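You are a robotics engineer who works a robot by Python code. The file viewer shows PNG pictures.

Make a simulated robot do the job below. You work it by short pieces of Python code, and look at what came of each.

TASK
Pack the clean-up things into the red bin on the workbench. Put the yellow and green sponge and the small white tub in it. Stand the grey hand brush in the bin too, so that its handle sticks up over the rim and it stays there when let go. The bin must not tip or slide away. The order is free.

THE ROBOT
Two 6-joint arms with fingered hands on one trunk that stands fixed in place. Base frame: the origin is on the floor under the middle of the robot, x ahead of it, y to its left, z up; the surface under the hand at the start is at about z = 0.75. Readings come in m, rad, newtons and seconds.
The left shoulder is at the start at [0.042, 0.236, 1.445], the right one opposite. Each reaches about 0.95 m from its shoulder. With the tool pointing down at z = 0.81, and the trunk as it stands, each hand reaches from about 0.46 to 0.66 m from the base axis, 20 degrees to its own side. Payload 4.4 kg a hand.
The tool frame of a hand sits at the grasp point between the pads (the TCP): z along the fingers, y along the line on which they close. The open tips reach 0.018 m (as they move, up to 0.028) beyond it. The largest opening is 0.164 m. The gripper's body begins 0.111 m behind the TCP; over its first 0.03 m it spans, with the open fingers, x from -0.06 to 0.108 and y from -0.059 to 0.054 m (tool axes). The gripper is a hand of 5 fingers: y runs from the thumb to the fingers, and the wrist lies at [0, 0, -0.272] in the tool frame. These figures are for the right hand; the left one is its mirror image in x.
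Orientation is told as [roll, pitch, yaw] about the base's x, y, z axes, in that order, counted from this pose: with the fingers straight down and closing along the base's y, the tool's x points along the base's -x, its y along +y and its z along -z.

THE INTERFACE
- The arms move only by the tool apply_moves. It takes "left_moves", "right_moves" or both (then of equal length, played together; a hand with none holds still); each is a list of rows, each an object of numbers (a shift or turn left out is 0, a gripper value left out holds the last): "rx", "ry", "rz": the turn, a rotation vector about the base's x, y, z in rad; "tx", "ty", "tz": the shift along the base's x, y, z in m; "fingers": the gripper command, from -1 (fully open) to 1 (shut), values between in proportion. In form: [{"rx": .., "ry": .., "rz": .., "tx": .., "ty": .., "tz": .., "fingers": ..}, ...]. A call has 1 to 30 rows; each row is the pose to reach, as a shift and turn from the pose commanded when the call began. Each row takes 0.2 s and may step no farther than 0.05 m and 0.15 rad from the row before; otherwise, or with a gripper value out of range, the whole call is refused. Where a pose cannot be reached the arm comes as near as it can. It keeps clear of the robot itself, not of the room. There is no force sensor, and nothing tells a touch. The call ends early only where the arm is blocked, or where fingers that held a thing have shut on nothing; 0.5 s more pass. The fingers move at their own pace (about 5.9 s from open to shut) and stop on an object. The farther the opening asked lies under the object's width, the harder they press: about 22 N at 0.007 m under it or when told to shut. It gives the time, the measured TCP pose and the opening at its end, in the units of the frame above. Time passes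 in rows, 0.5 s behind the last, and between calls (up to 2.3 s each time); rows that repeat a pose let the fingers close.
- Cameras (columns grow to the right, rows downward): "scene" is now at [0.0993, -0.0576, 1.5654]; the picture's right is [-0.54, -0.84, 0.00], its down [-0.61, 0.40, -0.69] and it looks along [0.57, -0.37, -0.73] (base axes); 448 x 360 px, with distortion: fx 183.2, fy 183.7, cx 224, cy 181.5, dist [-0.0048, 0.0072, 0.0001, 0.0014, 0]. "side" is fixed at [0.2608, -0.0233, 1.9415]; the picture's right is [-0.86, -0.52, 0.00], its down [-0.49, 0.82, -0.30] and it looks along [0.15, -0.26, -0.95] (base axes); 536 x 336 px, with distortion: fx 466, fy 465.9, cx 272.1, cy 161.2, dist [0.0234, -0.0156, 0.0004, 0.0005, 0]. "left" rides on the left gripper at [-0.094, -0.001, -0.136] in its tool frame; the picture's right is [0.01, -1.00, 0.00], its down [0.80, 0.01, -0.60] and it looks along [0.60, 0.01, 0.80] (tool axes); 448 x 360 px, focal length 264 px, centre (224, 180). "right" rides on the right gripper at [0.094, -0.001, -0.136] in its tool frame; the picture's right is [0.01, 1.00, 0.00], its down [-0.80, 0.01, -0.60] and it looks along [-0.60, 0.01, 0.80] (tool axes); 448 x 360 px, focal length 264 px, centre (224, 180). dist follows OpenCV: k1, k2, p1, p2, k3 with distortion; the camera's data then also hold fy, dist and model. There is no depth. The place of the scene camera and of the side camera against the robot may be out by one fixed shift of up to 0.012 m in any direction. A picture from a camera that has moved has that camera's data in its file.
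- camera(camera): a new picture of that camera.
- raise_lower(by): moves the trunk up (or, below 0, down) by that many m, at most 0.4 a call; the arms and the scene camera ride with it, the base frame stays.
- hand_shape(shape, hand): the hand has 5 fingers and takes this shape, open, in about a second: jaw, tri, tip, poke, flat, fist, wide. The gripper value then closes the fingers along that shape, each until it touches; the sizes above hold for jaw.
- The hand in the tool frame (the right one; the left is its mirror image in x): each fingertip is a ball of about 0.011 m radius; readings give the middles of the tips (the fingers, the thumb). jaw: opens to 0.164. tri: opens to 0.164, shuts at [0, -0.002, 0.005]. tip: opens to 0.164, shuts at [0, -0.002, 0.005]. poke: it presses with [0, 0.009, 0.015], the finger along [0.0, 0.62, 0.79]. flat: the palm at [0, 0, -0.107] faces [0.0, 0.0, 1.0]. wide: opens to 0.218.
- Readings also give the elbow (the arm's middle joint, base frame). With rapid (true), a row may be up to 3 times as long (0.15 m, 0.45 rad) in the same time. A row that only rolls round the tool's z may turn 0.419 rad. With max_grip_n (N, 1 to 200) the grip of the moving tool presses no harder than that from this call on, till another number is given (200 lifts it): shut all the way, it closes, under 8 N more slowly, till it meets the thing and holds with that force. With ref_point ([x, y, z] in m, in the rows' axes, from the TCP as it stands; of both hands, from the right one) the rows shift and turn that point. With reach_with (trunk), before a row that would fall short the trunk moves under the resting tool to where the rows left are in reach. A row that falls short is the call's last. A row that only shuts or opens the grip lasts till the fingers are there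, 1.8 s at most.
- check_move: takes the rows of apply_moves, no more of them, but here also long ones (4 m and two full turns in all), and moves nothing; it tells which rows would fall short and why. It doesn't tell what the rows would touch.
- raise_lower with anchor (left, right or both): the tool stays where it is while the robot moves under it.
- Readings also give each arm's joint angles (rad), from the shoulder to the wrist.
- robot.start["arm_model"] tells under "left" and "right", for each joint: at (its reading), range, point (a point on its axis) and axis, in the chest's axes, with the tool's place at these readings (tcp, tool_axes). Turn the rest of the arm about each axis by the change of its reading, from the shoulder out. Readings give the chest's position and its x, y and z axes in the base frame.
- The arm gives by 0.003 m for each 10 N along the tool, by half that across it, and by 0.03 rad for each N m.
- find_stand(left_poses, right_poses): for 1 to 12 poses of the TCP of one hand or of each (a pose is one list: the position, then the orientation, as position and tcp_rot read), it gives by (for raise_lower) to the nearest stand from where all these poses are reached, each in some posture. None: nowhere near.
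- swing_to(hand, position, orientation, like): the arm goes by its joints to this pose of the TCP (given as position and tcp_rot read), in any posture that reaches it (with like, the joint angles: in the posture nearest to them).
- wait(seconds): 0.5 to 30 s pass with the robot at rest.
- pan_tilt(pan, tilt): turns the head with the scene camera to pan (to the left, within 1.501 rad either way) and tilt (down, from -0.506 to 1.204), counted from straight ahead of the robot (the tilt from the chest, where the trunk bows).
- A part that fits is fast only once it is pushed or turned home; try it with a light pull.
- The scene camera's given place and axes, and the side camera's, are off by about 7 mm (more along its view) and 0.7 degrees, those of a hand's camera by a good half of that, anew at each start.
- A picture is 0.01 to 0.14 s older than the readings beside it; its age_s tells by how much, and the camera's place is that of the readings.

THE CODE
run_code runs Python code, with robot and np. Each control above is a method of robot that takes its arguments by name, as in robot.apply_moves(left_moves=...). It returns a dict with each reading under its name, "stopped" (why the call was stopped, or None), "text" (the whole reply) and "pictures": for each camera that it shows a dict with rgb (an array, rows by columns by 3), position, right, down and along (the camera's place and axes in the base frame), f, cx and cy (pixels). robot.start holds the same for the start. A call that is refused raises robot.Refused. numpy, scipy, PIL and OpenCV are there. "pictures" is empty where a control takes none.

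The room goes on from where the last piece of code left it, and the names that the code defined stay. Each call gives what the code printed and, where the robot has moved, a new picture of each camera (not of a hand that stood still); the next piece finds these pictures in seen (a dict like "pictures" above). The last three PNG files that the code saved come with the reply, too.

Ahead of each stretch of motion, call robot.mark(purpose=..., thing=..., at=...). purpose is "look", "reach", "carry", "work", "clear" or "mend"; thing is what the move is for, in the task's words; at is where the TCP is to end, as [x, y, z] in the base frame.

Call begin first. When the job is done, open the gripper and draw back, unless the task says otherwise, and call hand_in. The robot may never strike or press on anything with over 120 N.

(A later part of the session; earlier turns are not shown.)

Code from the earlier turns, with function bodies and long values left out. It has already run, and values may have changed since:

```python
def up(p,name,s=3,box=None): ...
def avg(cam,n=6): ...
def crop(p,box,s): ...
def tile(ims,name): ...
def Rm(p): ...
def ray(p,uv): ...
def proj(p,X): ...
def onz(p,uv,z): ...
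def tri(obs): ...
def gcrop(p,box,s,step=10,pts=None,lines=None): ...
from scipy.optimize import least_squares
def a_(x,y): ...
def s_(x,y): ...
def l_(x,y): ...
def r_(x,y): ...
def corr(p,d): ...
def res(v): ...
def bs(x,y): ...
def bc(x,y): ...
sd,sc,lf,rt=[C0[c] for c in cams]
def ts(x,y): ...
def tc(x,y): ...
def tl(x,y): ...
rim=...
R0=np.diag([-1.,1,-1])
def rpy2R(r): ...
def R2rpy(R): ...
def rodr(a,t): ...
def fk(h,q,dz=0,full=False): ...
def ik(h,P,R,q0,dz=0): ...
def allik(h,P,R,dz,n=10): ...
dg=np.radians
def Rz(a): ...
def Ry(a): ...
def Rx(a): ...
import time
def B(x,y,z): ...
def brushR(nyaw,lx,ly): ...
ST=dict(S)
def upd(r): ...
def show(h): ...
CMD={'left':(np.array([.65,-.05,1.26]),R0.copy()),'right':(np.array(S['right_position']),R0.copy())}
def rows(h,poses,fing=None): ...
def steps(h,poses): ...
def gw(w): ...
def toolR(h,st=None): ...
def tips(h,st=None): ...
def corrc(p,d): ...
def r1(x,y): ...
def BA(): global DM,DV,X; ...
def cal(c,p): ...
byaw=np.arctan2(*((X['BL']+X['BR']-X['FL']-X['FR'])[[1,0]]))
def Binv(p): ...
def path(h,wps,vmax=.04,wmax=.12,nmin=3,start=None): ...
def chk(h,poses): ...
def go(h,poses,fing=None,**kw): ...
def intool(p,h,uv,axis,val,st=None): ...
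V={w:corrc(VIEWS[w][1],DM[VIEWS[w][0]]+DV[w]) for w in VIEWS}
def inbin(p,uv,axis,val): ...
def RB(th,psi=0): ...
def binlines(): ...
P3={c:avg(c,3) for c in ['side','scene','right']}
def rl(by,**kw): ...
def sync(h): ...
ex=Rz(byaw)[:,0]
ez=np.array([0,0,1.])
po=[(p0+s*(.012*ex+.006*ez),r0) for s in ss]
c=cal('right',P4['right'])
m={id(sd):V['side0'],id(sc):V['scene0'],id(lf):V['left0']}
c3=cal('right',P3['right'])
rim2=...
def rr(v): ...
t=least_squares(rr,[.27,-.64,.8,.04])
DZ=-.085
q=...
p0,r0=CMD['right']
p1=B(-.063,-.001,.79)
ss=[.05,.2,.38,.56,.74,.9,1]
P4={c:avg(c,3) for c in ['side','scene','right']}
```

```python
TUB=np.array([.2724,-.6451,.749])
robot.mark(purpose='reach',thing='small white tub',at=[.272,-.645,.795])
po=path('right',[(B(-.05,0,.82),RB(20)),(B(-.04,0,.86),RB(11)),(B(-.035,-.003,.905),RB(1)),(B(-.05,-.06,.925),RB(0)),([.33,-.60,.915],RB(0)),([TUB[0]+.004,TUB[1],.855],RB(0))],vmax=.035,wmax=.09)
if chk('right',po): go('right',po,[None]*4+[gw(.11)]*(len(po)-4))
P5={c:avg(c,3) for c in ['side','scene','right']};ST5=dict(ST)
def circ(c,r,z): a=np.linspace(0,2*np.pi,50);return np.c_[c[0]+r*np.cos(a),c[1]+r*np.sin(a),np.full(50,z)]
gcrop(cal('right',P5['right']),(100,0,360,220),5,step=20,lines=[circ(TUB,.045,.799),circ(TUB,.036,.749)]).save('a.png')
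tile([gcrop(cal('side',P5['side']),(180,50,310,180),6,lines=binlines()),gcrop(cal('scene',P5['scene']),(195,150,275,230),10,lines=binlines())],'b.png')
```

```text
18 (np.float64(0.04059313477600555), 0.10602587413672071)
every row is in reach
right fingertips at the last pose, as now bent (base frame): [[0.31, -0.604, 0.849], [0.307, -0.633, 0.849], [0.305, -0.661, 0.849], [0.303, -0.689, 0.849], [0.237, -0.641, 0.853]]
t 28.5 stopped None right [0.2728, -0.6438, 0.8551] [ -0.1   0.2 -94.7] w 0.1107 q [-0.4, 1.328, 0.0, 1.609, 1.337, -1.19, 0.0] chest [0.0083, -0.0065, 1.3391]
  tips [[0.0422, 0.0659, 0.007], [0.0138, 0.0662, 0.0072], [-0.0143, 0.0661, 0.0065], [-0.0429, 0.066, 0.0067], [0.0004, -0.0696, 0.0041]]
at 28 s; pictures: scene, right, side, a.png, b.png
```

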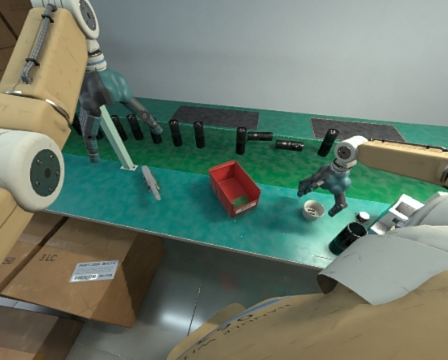

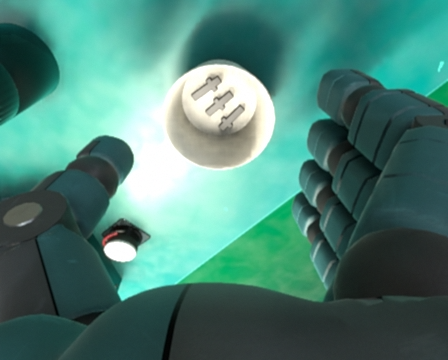

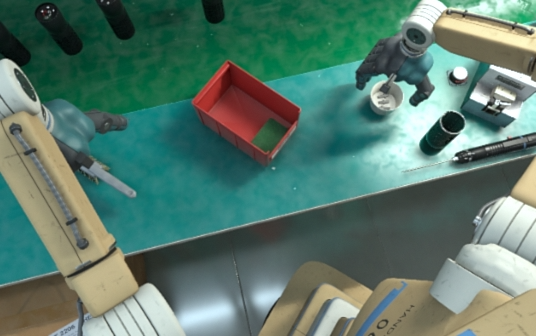

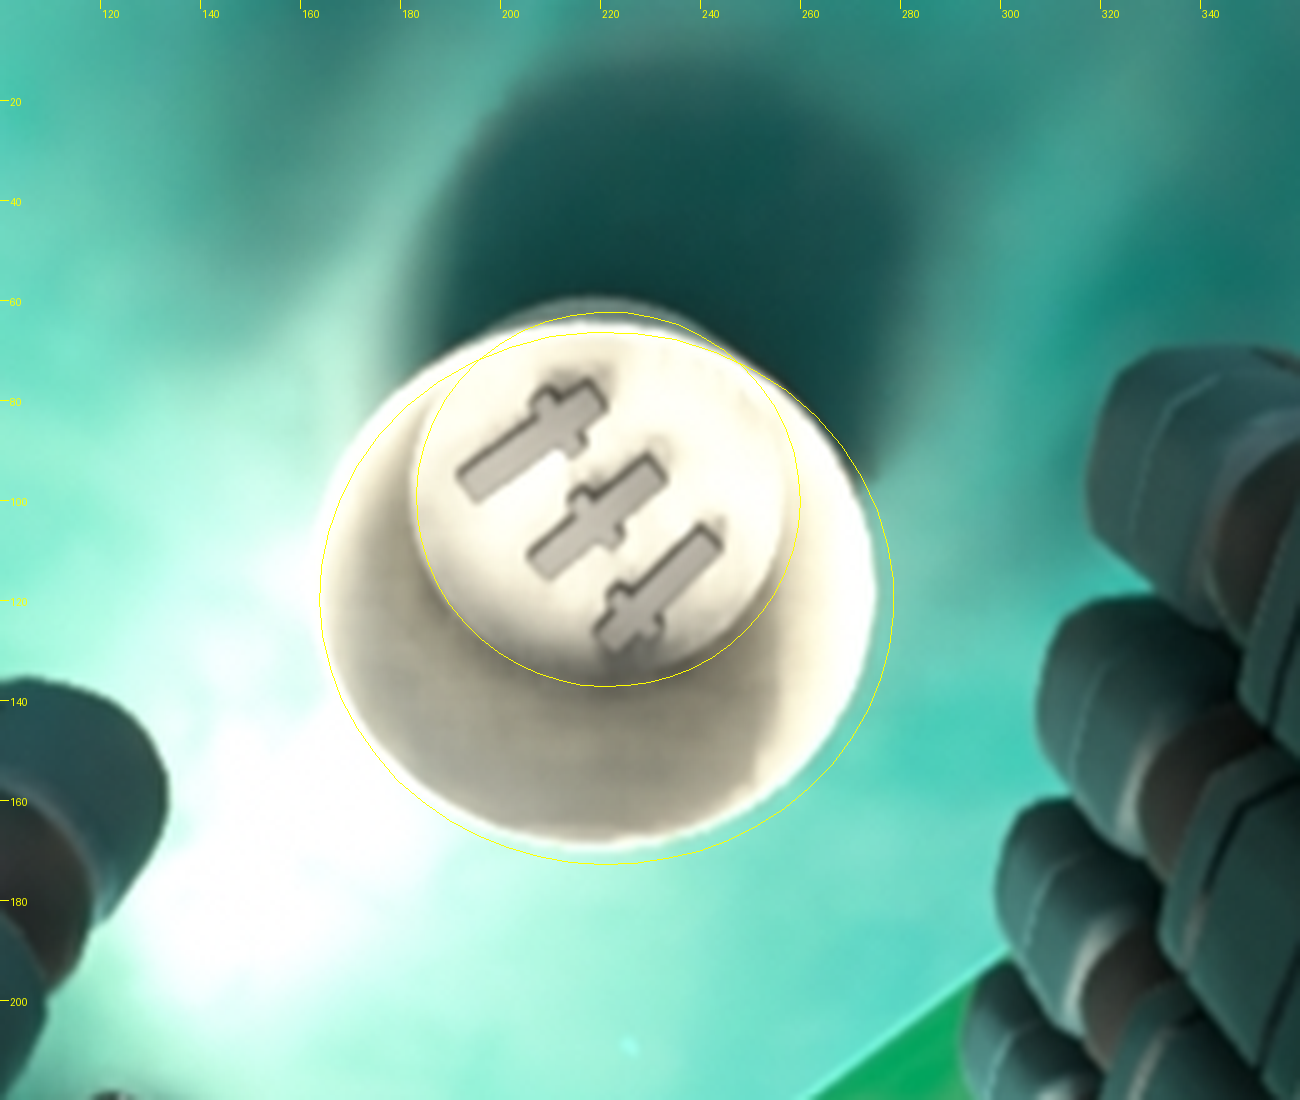

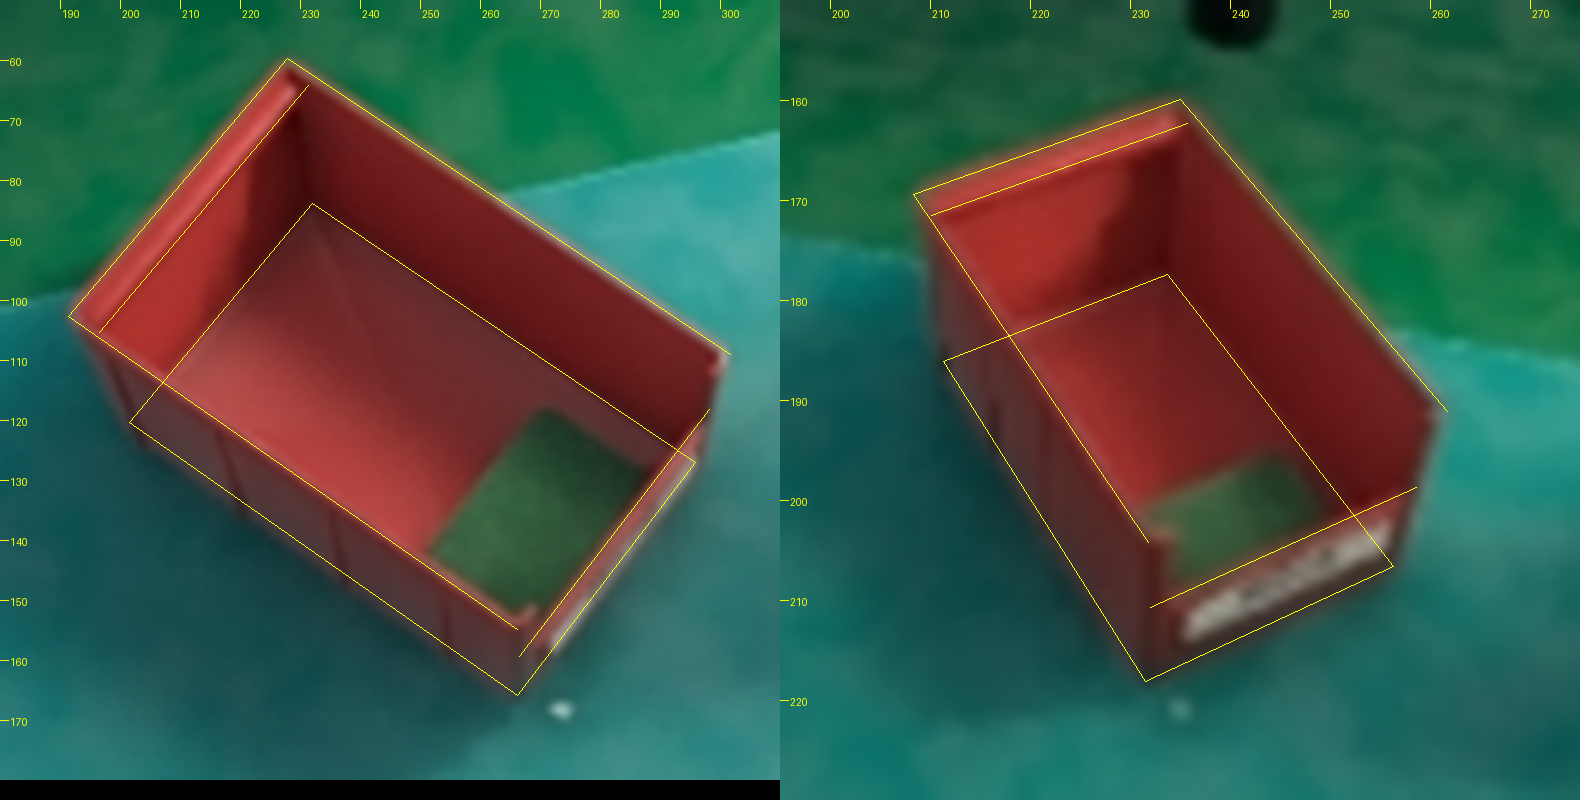

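```python
c5=cal('right',P5['right'])
rim3=rim2+[(c5,(100+x/5,y/5)) for x,y in[(600,322),(877,590),(600,853),(750,365),(440,365),(800,765),(840,450),(420,795),(350,440)]]*2
def rr(v): return [np.linalg.norm(onz(p,uv,v[2])[:2]-v[:2])-v[3] for p,uv in rim3]
t=least_squares(rr,[.27,-.64,.8,.04]);print(t.x)
def rr(v): return [np.linalg.norm(onz(p,uv,.799)[:2]-v[:2])-v[2] for p,uv in rim3[-9:]]
t=least_squares(rr,[.27,-.64,.04]);print(t.x)
def brushpts(e=.008,T=.052):
    pts=[]
    for s in np.arange(0,.162,.002):
        for sg in(-1,1):
            w=min(.0155,.010+s*.3)
            pts+=[(-s,sg*w,0),(-s,sg*w,-.015)]
            if s>=e: pts+=[(-s,sg*(.014+.012*k),-.015-(T-.015)*k) for k in(0,.25,.5,.75,1)]
    return np.array(pts)
BP=brushpts()
def seat(ny,lx,ly,BP=BP):
    Rb=Rz(-byaw)@brushR(ny,lx,ly);Q=BP@Rb.T;z=.752-Q[:,2].min();Q=Q+[0,0,z]
    y=.072-Q[Q[:,2]<.873][:,1].max();x=.104-Q[(Q[:,2]<.871)&(Q[:,2]>.86)][:,0].max()
    return np.array([x,y,z]),Q+[x,y,0]
def tubclear(Q,c):
    q=Q[Q[:,2]<.803];return (np.linalg.norm(q[:,:2]-c,axis=1)-(.036+.0085*(q[:,2]-.752)/.05)).min()
for ny in(90,105,120,135):
  for lx,ly in[(3,20),(8,20),(8,15),(8,25)]:
    f,Q=seat(ny,lx,ly);print(ny,lx,ly,f,[round(tubclear(Q,np.array([-.008,y])),4) for y in(-.021,0,.021)])
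```

```text
[ 0.2716 -0.644   0.799   0.0447]
[ 0.2704 -0.6427  0.0443]
90 3 20 [0.0718 0.0283 0.7525] [np.float64(0.013), np.float64(0.0127), np.float64(0.0183)]
90 8 20 [0.0614 0.0279 0.7534] [np.float64(0.0061), np.float64(0.0066), np.float64(0.0127)]
90 8 15 [0.0613 0.0397 0.7534] [np.float64(0.0078), np.float64(0.0054), np.float64(0.0101)]
90 8 25 [0.0613 0.0158 0.7534] [np.float64(0.0054), np.float64(0.0094), np.float64(0.0151)]
105 3 20 [0.0587 0.0243 0.7534] [np.float64(0.0139), np.float64(0.0146), np.float64(0.0122)]
105 8 20 [0.0484 0.024  0.7542] [np.float64(0.0074), np.float64(0.0083), np.float64(0.0047)]
105 8 15 [0.0485 0.0358 0.754 ] [np.float64(0.008), np.float64(0.0077), np.float64(0.0072)]
105 8 25 [0.0481 0.0111 0.7545] [np.float64(0.0079), np.float64(0.0066), np.float64(0.0036)]
120 3 20 [0.0487 0.02   0.7542] [np.float64(0.0174), np.float64(0.0084), np.float64(0.002)]
120 8 20 [0.0384 0.0205 0.7549] [np.float64(0.0097), np.float64(0.0007), np.float64(-0.0044)]
120 8 15 [0.0386 0.0322 0.7545] [np.float64(0.0118), np.float64(0.0065), np.float64(-0.003)]
120 8 25 [0.0383 0.0077 0.7553] [np.float64(0.006), np.float64(-0.0033), np.float64(-0.005)]
135 3 20 [0.0423 0.0171 0.7548] [np.float64(0.0129), np.float64(0.0025), np.float64(-0.0025)]
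135 8 20 [0.0323 0.0176 0.7554] [np.float64(0.007), np.float64(-0.0053), np.float64(-0.0087)]
135 8 15 [0.0321 0.0286 0.7548] [np.float64(0.0138), np.float64(-0.0008), np.float64(-0.0081)]
135 8 25 [0.032  0.0049 0.7559] [np.float64(-0.0006), np.float64(-0.0082), np.float64(-0.0082)]
at 28 s; pictures: none, as the robot has not moved
```

```python
sync('right');Pt=np.array([.2707,-.6432,.793])
po=path('right',[(Pt,RB(0))],nmin=5);po.append(po[-1])
go('right',po,[None,None,gw(.106),gw(.102),gw(.098),gw(.072)],max_grip_n=10)
```

```text
t 32.2 stopped None right [0.2715, -0.6424, 0.7921] [  0.1   0.2 -95.2] w 0.0762 q [-0.311, 1.119, 0.0, 1.494, 1.155, -1.23, -0.077] chest [0.0084, -0.0064, 1.3391]
  tips [[0.0427, 0.0497, 0.007], [0.0138, 0.0507, 0.0064], [-0.0141, 0.0497, 0.0068], [-0.0436, 0.0494, 0.007], [0.0006, -0.052, 0.0031]]
at 32 s; pictures: scene, right, side
```

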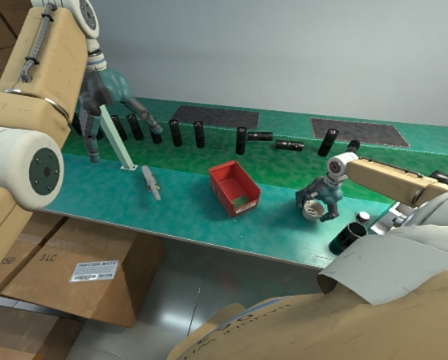

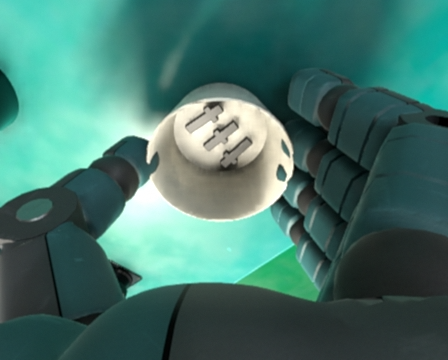

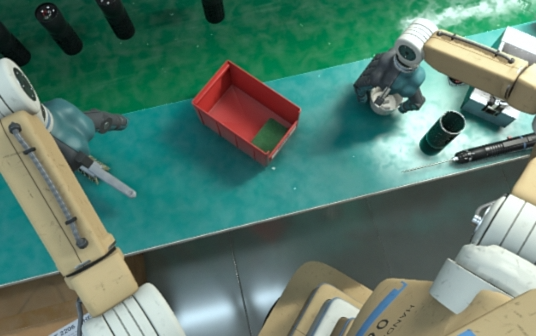

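```python
robot.mark(purpose='carry',thing='small white tub',at=B(-.008,-.021,.796).tolist())
po=path('right',[(Pt+[.004,.004,.05],RB(0)),(Pt+[.08,.06,.125],RB(0,2)),(B(-.06,-.12,.938),RB(0,7)),(B(-.015,-.035,.936),RB(0,10)),(B(-.009,-.018,.922),RB(0,10))],vmax=.033)
if chk('right',po): go('right',po)
print(Binv(ST['right_position']),Binv(tips('right')))
P6={c:avg(c,3) for c in ['side','scene','right']};ST6=dict(ST)
Pm,Rm_=toolR('right');tc_=Pm-.0005*Rm_[:,1]
tile([gcrop(cal('right',P6['right']),(0,0,448,300),3,step=20,lines=binlines()+[circ(tc_,.0443,Pm[2]+.007),circ(tc_,.036,Pm[2]-.043)])],'a.png')
tile([gcrop(cal('side',P6['side']),(180,30,310,180),6,lines=binlines()[:1]),gcrop(cal('scene',P6['scene']),(195,130,275,220),10,lines=binlines()[:1])],'b.png')
```

```text
16 (np.float64(0.037100662763129046), 0.021769225217144184)
every row is in reach
right fingertips at the last pose, as now bent (base frame): [[0.597, -0.367, 0.916], [0.599, -0.396, 0.916], [0.601, -0.424, 0.916], [0.604, -0.453, 0.916], [0.499, -0.419, 0.92]]
t 35.8 stopped None right [0.5511, -0.4147, 0.9233] [  0.   -0.2 -84.7] w 0.0762 q [0.527, 0.585, 0.0, 1.428, 0.583, -1.941, -0.014] chest [0.0116, -0.0039, 1.3397]
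  tips [[0.0427, 0.0497, 0.007], [0.0138, 0.0507, 0.0064], [-0.0141, 0.0497, 0.0068], [-0.0436, 0.0494, 0.007], [0.0006, -0.052, 0.0031]]
[-0.0079 -0.0186  0.9233] [[ 0.0335  0.0323  0.9161]
 [ 0.0396  0.004   0.9168]
 [ 0.0436 -0.0236  0.9166]
 [ 0.0485 -0.0527  0.9165]
 [-0.0591 -0.0272  0.9202]]
at 36 s; pictures: scene, right, side, a.png, b.png
```

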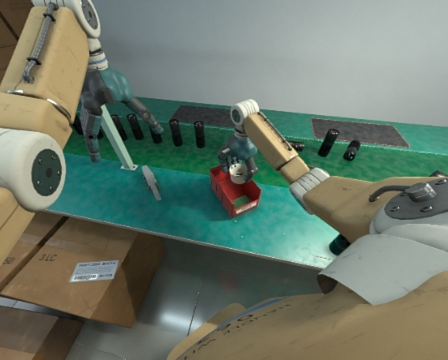

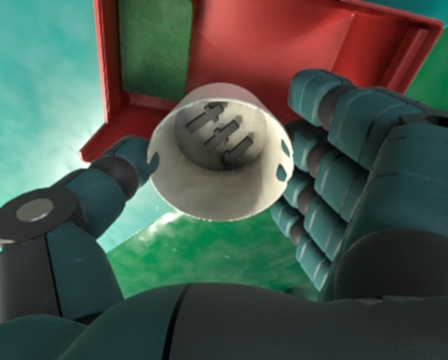

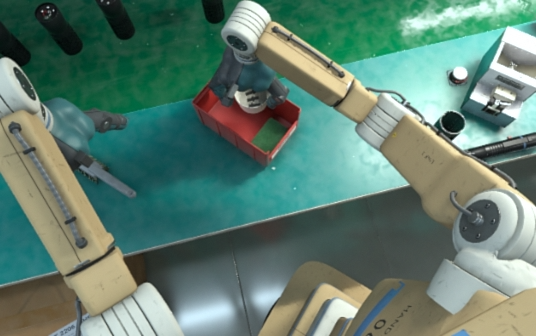

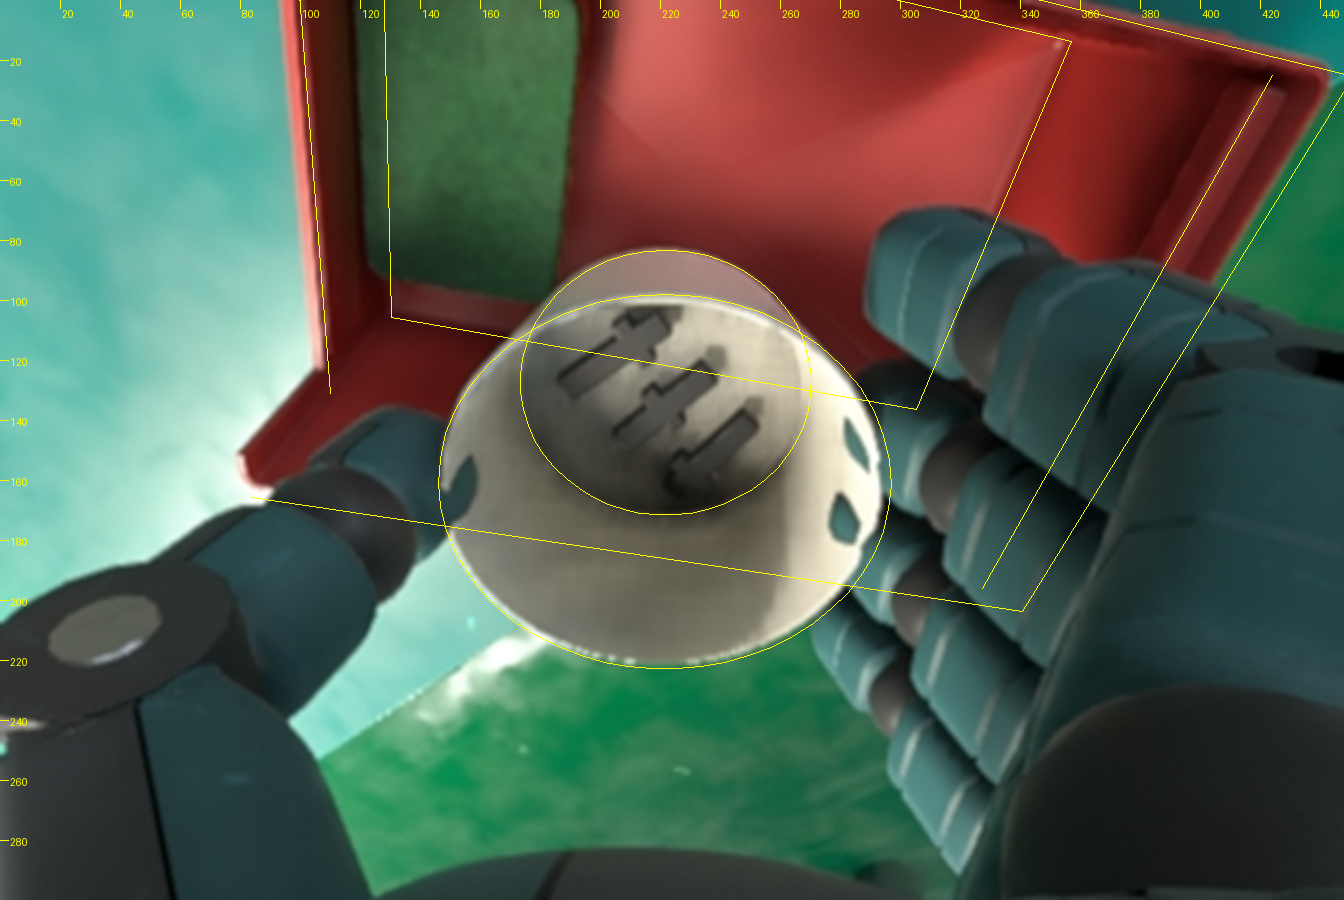

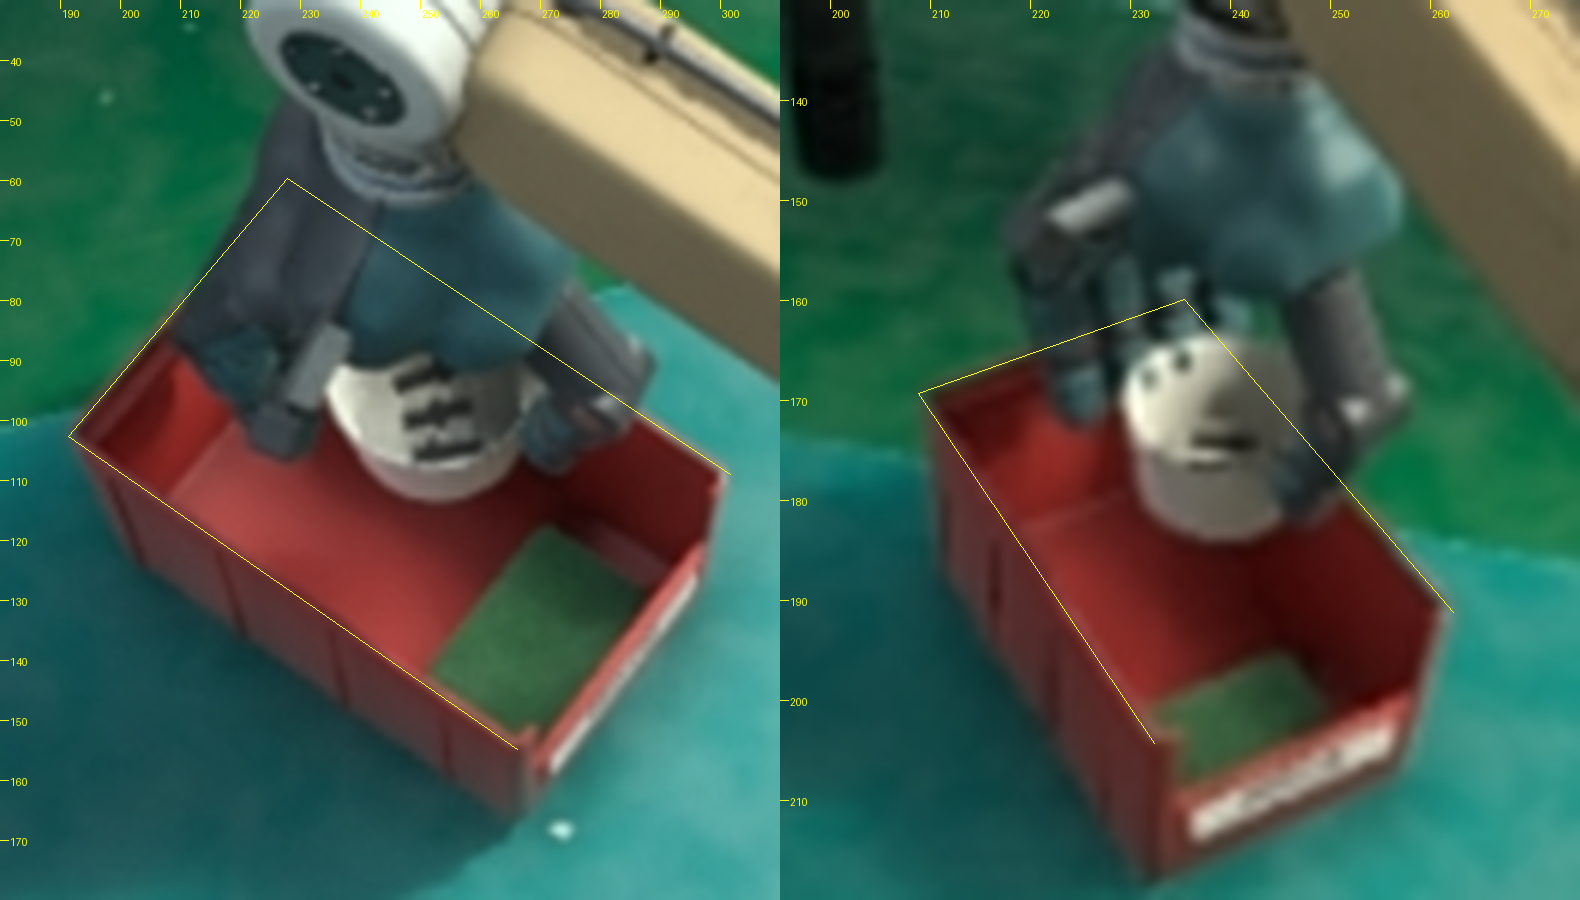

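```python
c=cal('right',P6['right'])
print('sponge back',inbin(c,(580/3,30/3),2,.783),inbin(c,(560/3,270/3),2,.783))
print('lip',inbin(c,(1200/3,175/3),2,.868),'rim corner',inbin(c,(1335/3,72/3),2,.873))
kn=intool(c,'right',(445,118),0,.056);print('knuckle',kn)
sync('right')
po=path('right',[(B(-.009,-.018,.84),RB(0,10)),(B(-.0105,-.0195,.7965),RB(0,10))],vmax=.02)
if kn[1]<.082 and chk('right',po): go('right',po)
print(Binv(ST['right_position']),Binv(tips('right')))
P7={c:avg(c,3) for c in ['side','scene','right']};ST7=dict(ST)
Pm,Rm_=toolR('right');tc_=Pm-.0005*Rm_[:,1]
tile([gcrop(cal('right',P7['right']),(0,0,448,300),3,step=20,lines=[circ(tc_,.0443,Pm[2]+.007),circ(tc_,.036,Pm[2]-.043)])],'a.png')
tile([gcrop(cal('side',P7['side']),(180,30,310,180),6,lines=binlines()[:1]),gcrop(cal('scene',P7['scene']),(195,130,275,220),10,lines=binlines()[:1])],'b.png')
```

```text
sponge back [-0.0461  0.0448  0.783 ] [-0.0446 -0.0264  0.783 ]
lip [0.1004 0.0517 0.868 ] rim corner [0.1128 0.075  0.873 ]
knuckle [ 0.056   0.0714 -0.0559]
9 (np.float64(0.018797171682788452), 0.0016656892766988367)
every row is in reach
right fingertips at the last pose, as now bent (base frame): [[0.594, -0.368, 0.789], [0.596, -0.397, 0.789], [0.599, -0.425, 0.789], [0.601, -0.454, 0.789], [0.496, -0.419, 0.793]]
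t 38.1 stopped None right [0.5479, -0.4157, 0.7969] [ -0.1   0.1 -85.4] w 0.0761 q [0.466, 0.469, 0.0, 1.176, 0.452, -1.649, -0.122] chest [0.0108, -0.0032, 1.3386]
  tips [[0.0427, 0.0497, 0.007], [0.0138, 0.0507, 0.0064], [-0.0141, 0.0497, 0.0068], [-0.0436, 0.0494, 0.007], [0.0006, -0.052, 0.0031]]
[-0.011  -0.0198  0.7969] [[ 0.0309  0.0306  0.7899]
 [ 0.0367  0.0023  0.7905]
 [ 0.0404 -0.0254  0.79  ]
 [ 0.045  -0.0546  0.7898]
 [-0.0623 -0.0279  0.7939]]
at 38 s; pictures: scene, right, side, a.png, b.png
```

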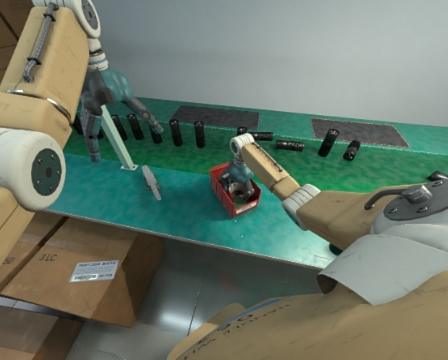

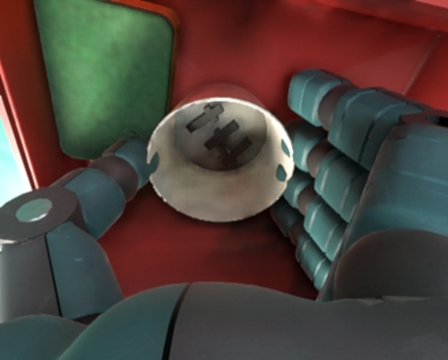

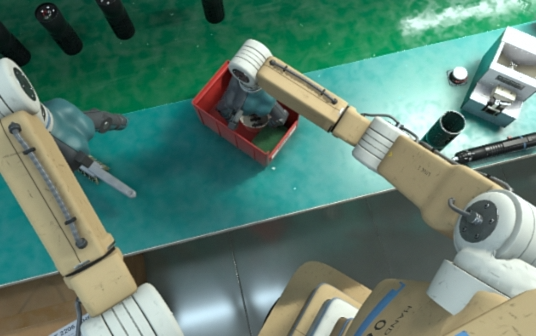

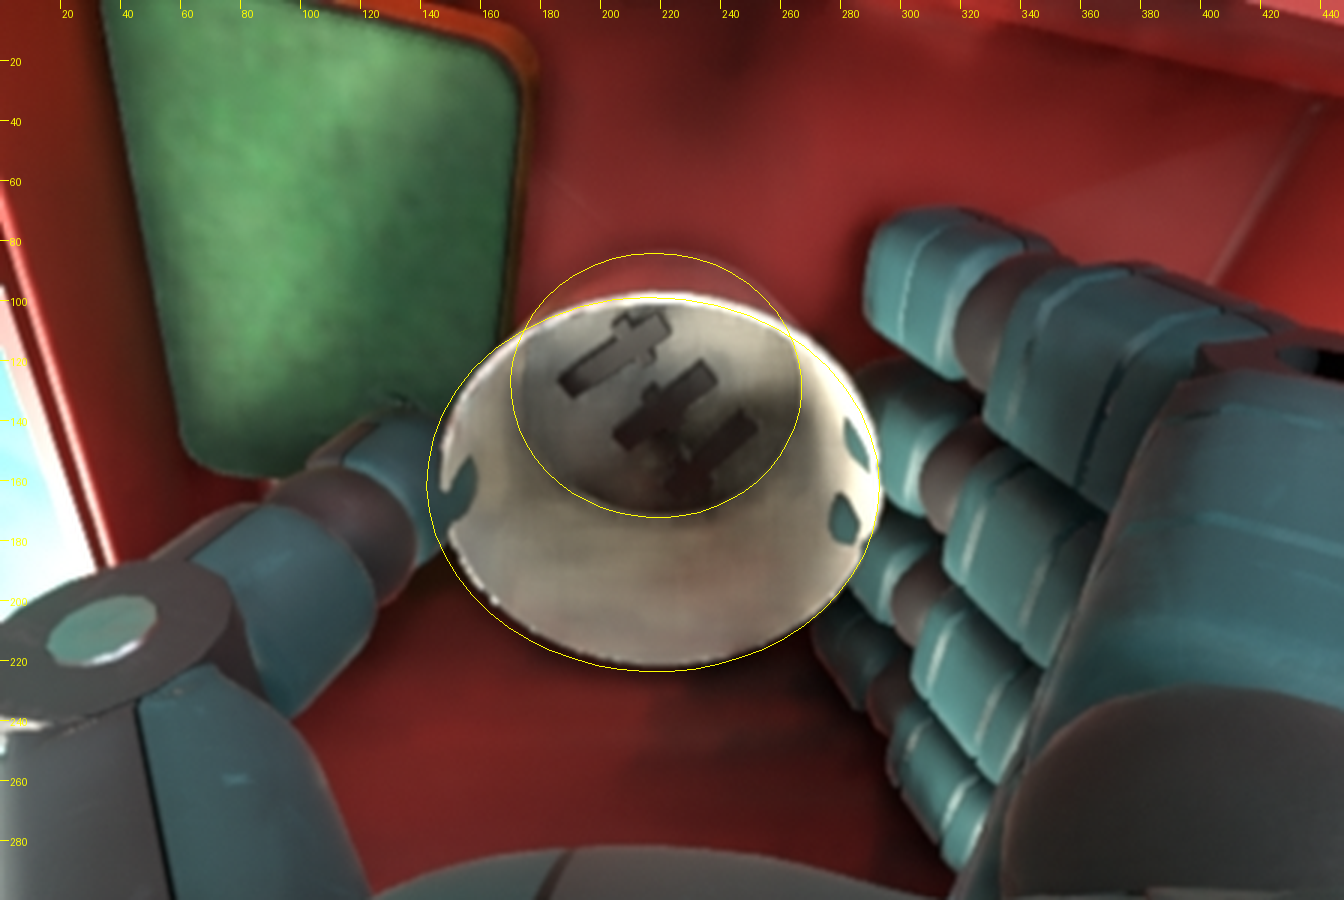

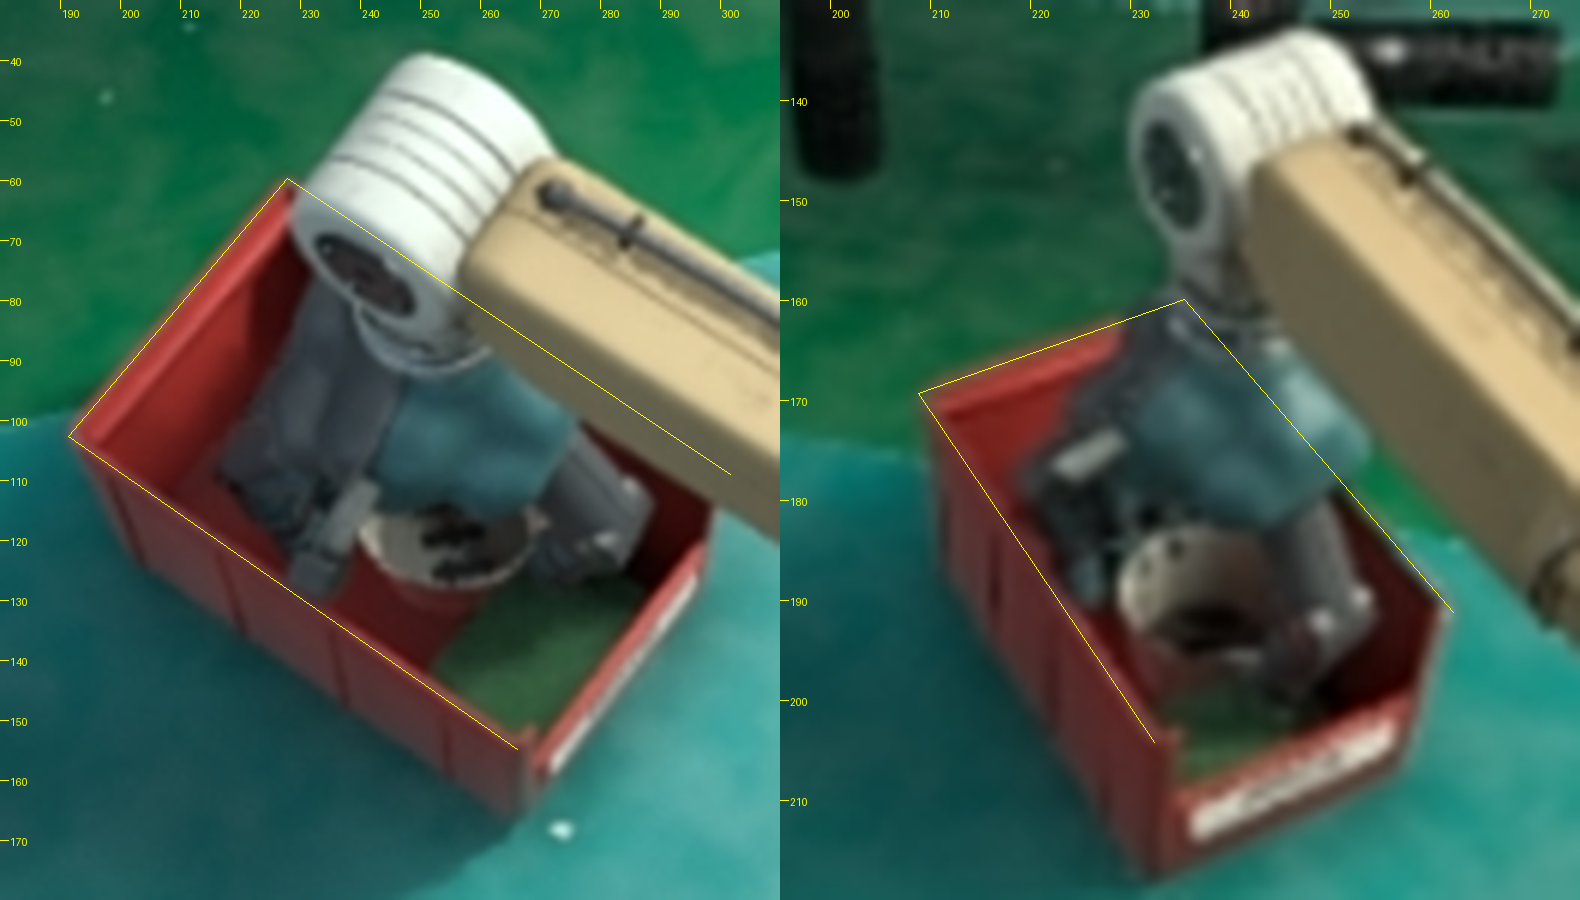

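```python
robot.mark(purpose='clear',thing='small white tub',at=[.42,-.62,1.05])
p0,r0=CMD['right'];go('right',[(p0+.001*ex,r0)],gw(.10))
t0=time.time()
OFF={'left':np.array([.006,-.004,-.004]),'right':np.array([.006,-.002,-.004])}
for h,flip,qg,qp in[('left',180,[1.09,-0.28,0,0.53,-0.31,-1.0,-1.0],[1.02,-0.34,0,0.75,0.81,-0.92,0.86]),('right',180,[1.08,-0.03,0,0.6,0.01,-1.29,1.93],[0.62,-0.17,0,1.23,-1.44,-1.48,-0.53])]:
  for a in(20,25):
    G=Ry(-dg(a))@Rz(dg(flip))@R0
    for dz in(-.24,-.30,-.36):
        q,e=ik(h,np.array([.755,-.071,.812])-OFF[h],Rz(dg(-2.3))@G,qg,dz);print(h,a,dz,'grasp',q.round(2),round(e,3))
        for ny in(100,110,120):
            Rb=brushR(ny,5,20);P=B(*seat(ny,5,20)[0])-Rb[:,0]*0.21+Rb[:,2]*.008
            q,e=ik(h,P-OFF[h],Rb@G,qp,dz);print('     n',ny,q.round(2),round(e,3))
```

```text
t 38.7 stopped None right [0.5497, -0.4142, 0.7966] [  0.1   0.2 -85.4] w 0.0885 q [0.468, 0.468, 0.0, 1.173, 0.452, -1.648, -0.122] chest [0.0109, -0.0034, 1.3386]
  tips [[0.0424, 0.0572, 0.0063], [0.014, 0.0576, 0.0072], [-0.0141, 0.0562, 0.0071], [-0.0431, 0.057, 0.0069], [0.0004, -0.0572, 0.0031]]
left 20 -0.24 grasp [ 1.42 -0.19  0.    0.18  0.04 -1.13 -1.1 ] 0.011
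     n 100 [ 1.07 -0.21  0.    0.46  1.65 -1.05  0.02] 0.0
     n 110 [ 0.79 -0.32  0.    0.95  1.26 -0.93  0.4 ] 0.0
     n 120 [ 0.67 -0.4   0.    1.13  1.   -0.86  0.61] 0.012
left 20 -0.3 grasp [ 1.51 -0.17  0.    0.18  0.09 -1.23 -1.11] 0.004
     n 100 [ 1.02 -0.21  0.    0.72  1.5  -1.06  0.28] 0.0
     n 110 [ 0.82 -0.32  0.    1.08  1.15 -0.97  0.6 ] 0.0
     n 120 [ 0.73 -0.4   0.    1.23  0.9  -0.93  0.8 ] 0.014
left 20 -0.36 grasp [ 1.6  -0.14  0.    0.18  0.13 -1.32 -1.12] 0.001
     n 100 [ 1.05 -0.21  0.    0.86  1.43 -1.07  0.46] 0.0
     n 110 [ 0.88 -0.32  0.    1.17  1.08 -1.    0.76] 0.0
     n 120 [ 0.8  -0.4   0.    1.32  0.81 -0.98  0.97] 0.012
left 25 -0.24 grasp [ 1.29 -0.21  0.    0.39 -0.07 -1.18 -1.08] 0.0
     n 100 [ 1.07 -0.21  0.    0.54  1.5  -1.06  0.16] 0.0
     n 110 [ 0.82 -0.31  0.    0.97  1.14 -0.97  0.52] 0.0
     n 120 [ 0.7  -0.4   0.    1.15  0.87 -0.92  0.74] 0.009
left 25 -0.3 grasp [ 1.29 -0.2   0.    0.57 -0.06 -1.36 -1.1 ] 0.0
     n 100 [ 1.05 -0.21  0.    0.75  1.39 -1.09  0.38] 0.0
     n 110 [ 0.86 -0.31  0.    1.09  1.06 -1.02  0.69] 0.0
     n 120 [ 0.77 -0.4   0.    1.25  0.79 -1.    0.91] 0.01
left 25 -0.36 grasp [ 1.35 -0.18  0.    0.64 -0.02 -1.48 -1.11] 0.0
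     n 100 [ 1.09 -0.2   0.    0.86  1.34 -1.11  0.55] 0.0
     n 110 [ 0.93 -0.3   0.    1.17  1.01 -1.07  0.85] 0.0
     n 120 [ 0.84 -0.4   0.    1.33  0.72 -1.06  1.06] 0.006
right 20 -0.24 grasp [ 1.07 -0.04  0.    0.78  0.01 -1.46  1.93] 0.0
     n 100 [ 0.92 -0.15  0.    0.72 -1.54 -1.84 -0.15] 0.0
     n 110 [ 0.68 -0.22  0.    1.13 -1.65 -1.63 -0.41] 0.0
     n 120 [ 0.51 -0.29  0.    1.42 -1.65 -1.4  -0.61] 0.0
right 20 -0.3 grasp [ 1.12 -0.02  0.    0.86  0.03 -1.59  1.93] 0.0
     n 100 [ 0.92 -0.15  0.    0.9  -1.59 -1.84 -0.34] 0.0
     n 110 [ 0.73 -0.22  0.    1.25 -1.65 -1.63 -0.57] 0.0
     n 120 [ 0.58 -0.29  0.    1.52 -1.62 -1.43 -0.77] 0.0
right 20 -0.36 grasp [ 1.2   0.01  0.    0.89  0.07 -1.7   1.94] 0.0
     n 100 [ 0.97 -0.14  0.    1.01 -1.61 -1.85 -0.5 ] 0.0
     n 110 [ 0.79 -0.21  0.    1.33 -1.64 -1.65 -0.72] 0.0
     n 120 [ 0.66 -0.27  0.    1.59 -1.58 -1.47 -0.92] 0.0
right 25 -0.24 grasp [ 0.98 -0.07  0.    0.93 -0.07 -1.44  1.93] 0.0
     n 100 [ 0.93 -0.15  0.    0.77 -1.46 -1.86 -0.19] 0.0
     n 110 [ 0.71 -0.22  0.    1.16 -1.56 -1.67 -0.46] 0.0
     n 120 [ 0.55 -0.27  0.    1.43 -1.55 -1.48 -0.67] 0.0
right 25 -0.3 grasp [ 1.03 -0.05  0.    1.01 -0.04 -1.57  1.92] 0.0
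     n 100 [ 0.95 -0.14  0.    0.92 -1.5  -1.88 -0.37] 0.0
     n 110 [ 0.76 -0.21  0.    1.27 -1.56 -1.7  -0.61] 0.0
     n 120 [ 0.63 -0.27  0.    1.52 -1.53 -1.52 -0.82] 0.0
right 25 -0.36 grasp [ 1.12 -0.02  0.    1.05  0.   -1.68  1.93] 0.0
     n 100 [ 1.   -0.13  0.    1.02 -1.52 -1.9  -0.52] 0.0
     n 110 [ 0.84 -0.19  0.    1.33 -1.55 -1.73 -0.75] 0.0
     n 120 [ 0.72 -0.24  0.    1.58 -1.5  -1.57 -0.96] 0.0
at 39 s; pictures: scene, right, side
```

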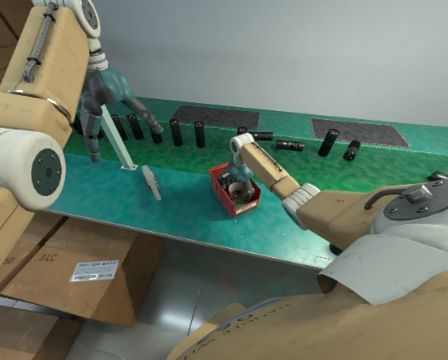

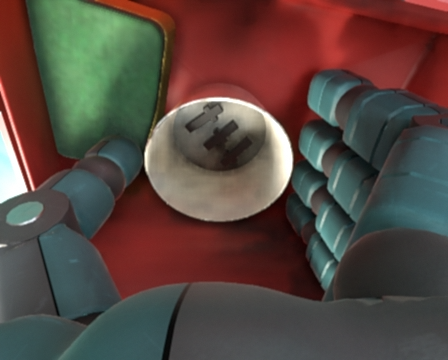

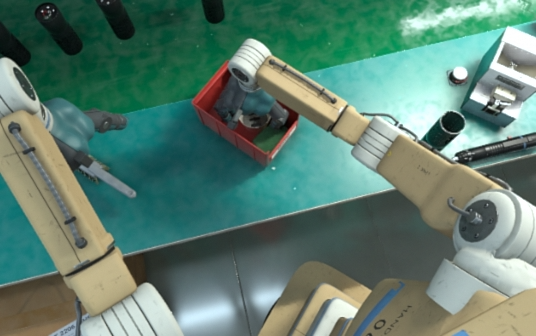

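```python
p0,r0=CMD['right']
Pk=np.array([.43,-.61,1.10]);Rk=RB(-35,0)
po=path('right',[(p0+[0,0,.06],r0),(p0+[0,0,.11],r0),(p0+[-.025,-.05,.18],RB(-14,6)),(Pk,Rk)],vmax=.035)
q=ST['right_joint angles']
for p,r in po[3::3]+po[-1:]:
    q,e=ik('right',p-OFF['right'],r,q,DZ);print(p,q.round(2),round(e,4),fk('right',q,DZ,True)[2][3])
robot.mark(purpose='clear',thing='small white tub',at=Pk.tolist())
if chk('right',po): go('right',po)
```

```text
[ 0.5494 -0.4155  0.9053] [ 0.52  0.57  0.    1.38  0.56 -1.9  -0.04] 0.0 [ 0.2259 -0.4133  1.0998]
[ 0.5196 -0.4742  0.9861] [ 0.27  0.95  0.    1.76  0.94 -1.67  0.22] 0.0 [ 0.132  -0.5231  1.1507]
[ 0.4773 -0.5425  1.0523] [-0.21  1.67  0.    1.91  1.4  -0.9   0.42] 0.0 [ 0.0312 -0.5952  1.3679]
[ 0.4349 -0.6033  1.0961] [-0.41  1.93  0.    1.74  1.76 -0.62  0.22] 0.061 [ 0.0484 -0.5766  1.4511]
[ 0.43 -0.61  1.1 ] [-0.42  1.93  0.    1.71  1.81 -0.62  0.16] 0.0673 [ 0.0484 -0.5766  1.4511]
14 (np.float64(0.038379347042070744), 0.1285502519337315)
right hand would fall short: row 11, 12, 13, 14 (row 11: the arm can't take that pose from this posture; short by 0.022 m and 0.035 rad; the last pose is in reach with the trunk moved by 0.15 m; with reach_with the robot looks for a place from which the rows are in reach)
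right fingertips at the last pose, as now bent (base frame): [[0.487, -0.572, 1.129], [0.484, -0.601, 1.129], [0.482, -0.628, 1.129], [0.479, -0.657, 1.129], [0.377, -0.605, 1.059]]
at 40 s; pictures: scene, side
```

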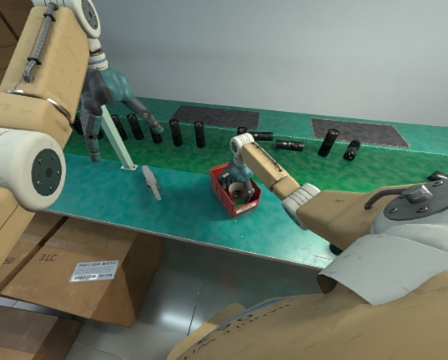

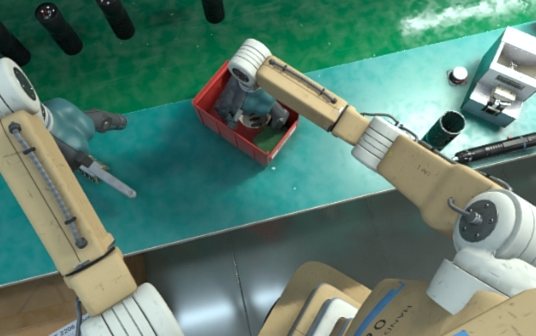

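```python
for Pk_,th,ps in[([.52,-.64,1.13],-55,-15),([.50,-.66,1.13],-60,-25),([.55,-.62,1.13],-55,-10)]:
    q,e=ik('right',np.array(Pk_)-OFF['right'],RB(th,ps),[.1,1.0,0,1.8,.9,-1.1,.2],DZ);print(Pk_,q.round(2),round(e,4),fk('right',q,DZ,True)[2][3])
print('torches',[onz(V['scene0'],(x/3,y/3),.749) for x,y in[(720,485),(953,490),(1022,505),(605,465)]])
```

```text
[0.52, -0.64, 1.13] [-0.49  1.93  0.    1.89  0.47 -0.47  1.63] 0.0237 [ 0.0472 -0.5773  1.4488]
[0.5, -0.66, 1.13] [-0.55  1.93  0.    1.98  0.22 -0.72  1.96] 0.0214 [ 0.0462 -0.5778  1.4472]
[0.55, -0.62, 1.13] [-0.47  1.93  0.    1.86  0.56 -0.37  1.49] 0.0039 [ 0.0476 -0.5771  1.4495]
torches [array([ 0.8301, -0.6445,  0.749 ]), array([ 0.5346, -1.0737,  0.749 ]), array([ 0.4217, -1.1594,  0.749 ]), array([ 1.0338, -0.4584,  0.749 ])]
at 40 s; pictures: none, as the robot has not moved
```

```python
p0,r0=CMD['right']
Pk=np.array([.56,-.68,1.12]);Rk=RB(-52,-42)
po=path('right',[(p0+[0,0,.06],r0),(p0+[0,0,.11],r0),(p0+[.005,-.05,.175],RB(-12,2)),(Pk,Rk)],vmax=.035,wmax=.115)
q=ST['right_joint angles']
for p,r in po[3::3]+po[-1:]:
    q,e=ik('right',p-OFF['right'],r,q,DZ);print(p,q.round(2),round(e,4),fk('right',q,DZ,True)[2][3])
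robot.mark(purpose='clear',thing='small white tub',at=Pk.tolist())
if chk('right',po): go('right',po)
P8={c:avg(c,3) for c in ['side','scene']}
TB=B(-.0105,-.02,0)
tile([gcrop(cal('side',P8['side']),(180,50,310,180),6,lines=binlines()[:1]+[circ(TB,.0443,.802)]),gcrop(cal('scene',P8['scene']),(195,150,275,230),10,lines=binlines()[:1]+[circ(TB,.0443,.802)])],'b.png')
```

```text
[ 0.5494 -0.4155  0.9029] [ 0.52  0.56  0.    1.38  0.56 -1.9  -0.04] 0.0 [ 0.2255 -0.4127  1.099 ]
[ 0.5549 -0.476   0.9817] [ 0.4   0.84  0.    1.61  0.82 -1.74  0.23] 0.0 [ 0.1749 -0.494   1.1383]
[ 0.5576 -0.5433  1.0419] [ 0.27  1.1   0.    1.74  0.91 -1.48  0.51] 0.0 [ 0.12   -0.5518  1.1943]
[ 0.5594 -0.614   1.0911] [ 0.17  1.26  0.    1.8   0.77 -1.31  0.84] 0.0 [ 0.0875 -0.5757  1.2366]
[ 0.56   -0.6736  1.118 ] [ 0.17  1.23  0.    1.78  0.51 -1.33  1.05] 0.0 [ 0.0889 -0.5732  1.2295]
[ 0.56 -0.68  1.12] [ 0.17  1.22  0.    1.78  0.48 -1.34  1.07] 0.0 [ 0.0905 -0.5719  1.2265]
17 (np.float64(0.03758736386576483), 0.1327052020448514)
every row is in reach
right fingertips at the last pose, as now bent (base frame): [[0.62, -0.682, 1.164], [0.599, -0.702, 1.163], [0.578, -0.721, 1.163], [0.557, -0.74, 1.163], [0.534, -0.652, 1.066]]
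t 44.3 stopped None right [0.5619, -0.6812, 1.1193] [  52.1    0.1 -137.1] w 0.1009 q [0.169, 1.225, 0.0, 1.792, 0.466, -1.346, 1.089] chest [0.0101, -0.0072, 1.3399]
  tips [[0.0426, 0.0599, 0.0073], [0.0138, 0.0605, 0.0071], [-0.0131, 0.0611, 0.0073], [-0.0432, 0.0611, 0.0065], [-0.0002, -0.0651, 0.0032]]
at 44 s; pictures: scene, right, side, b.png
```

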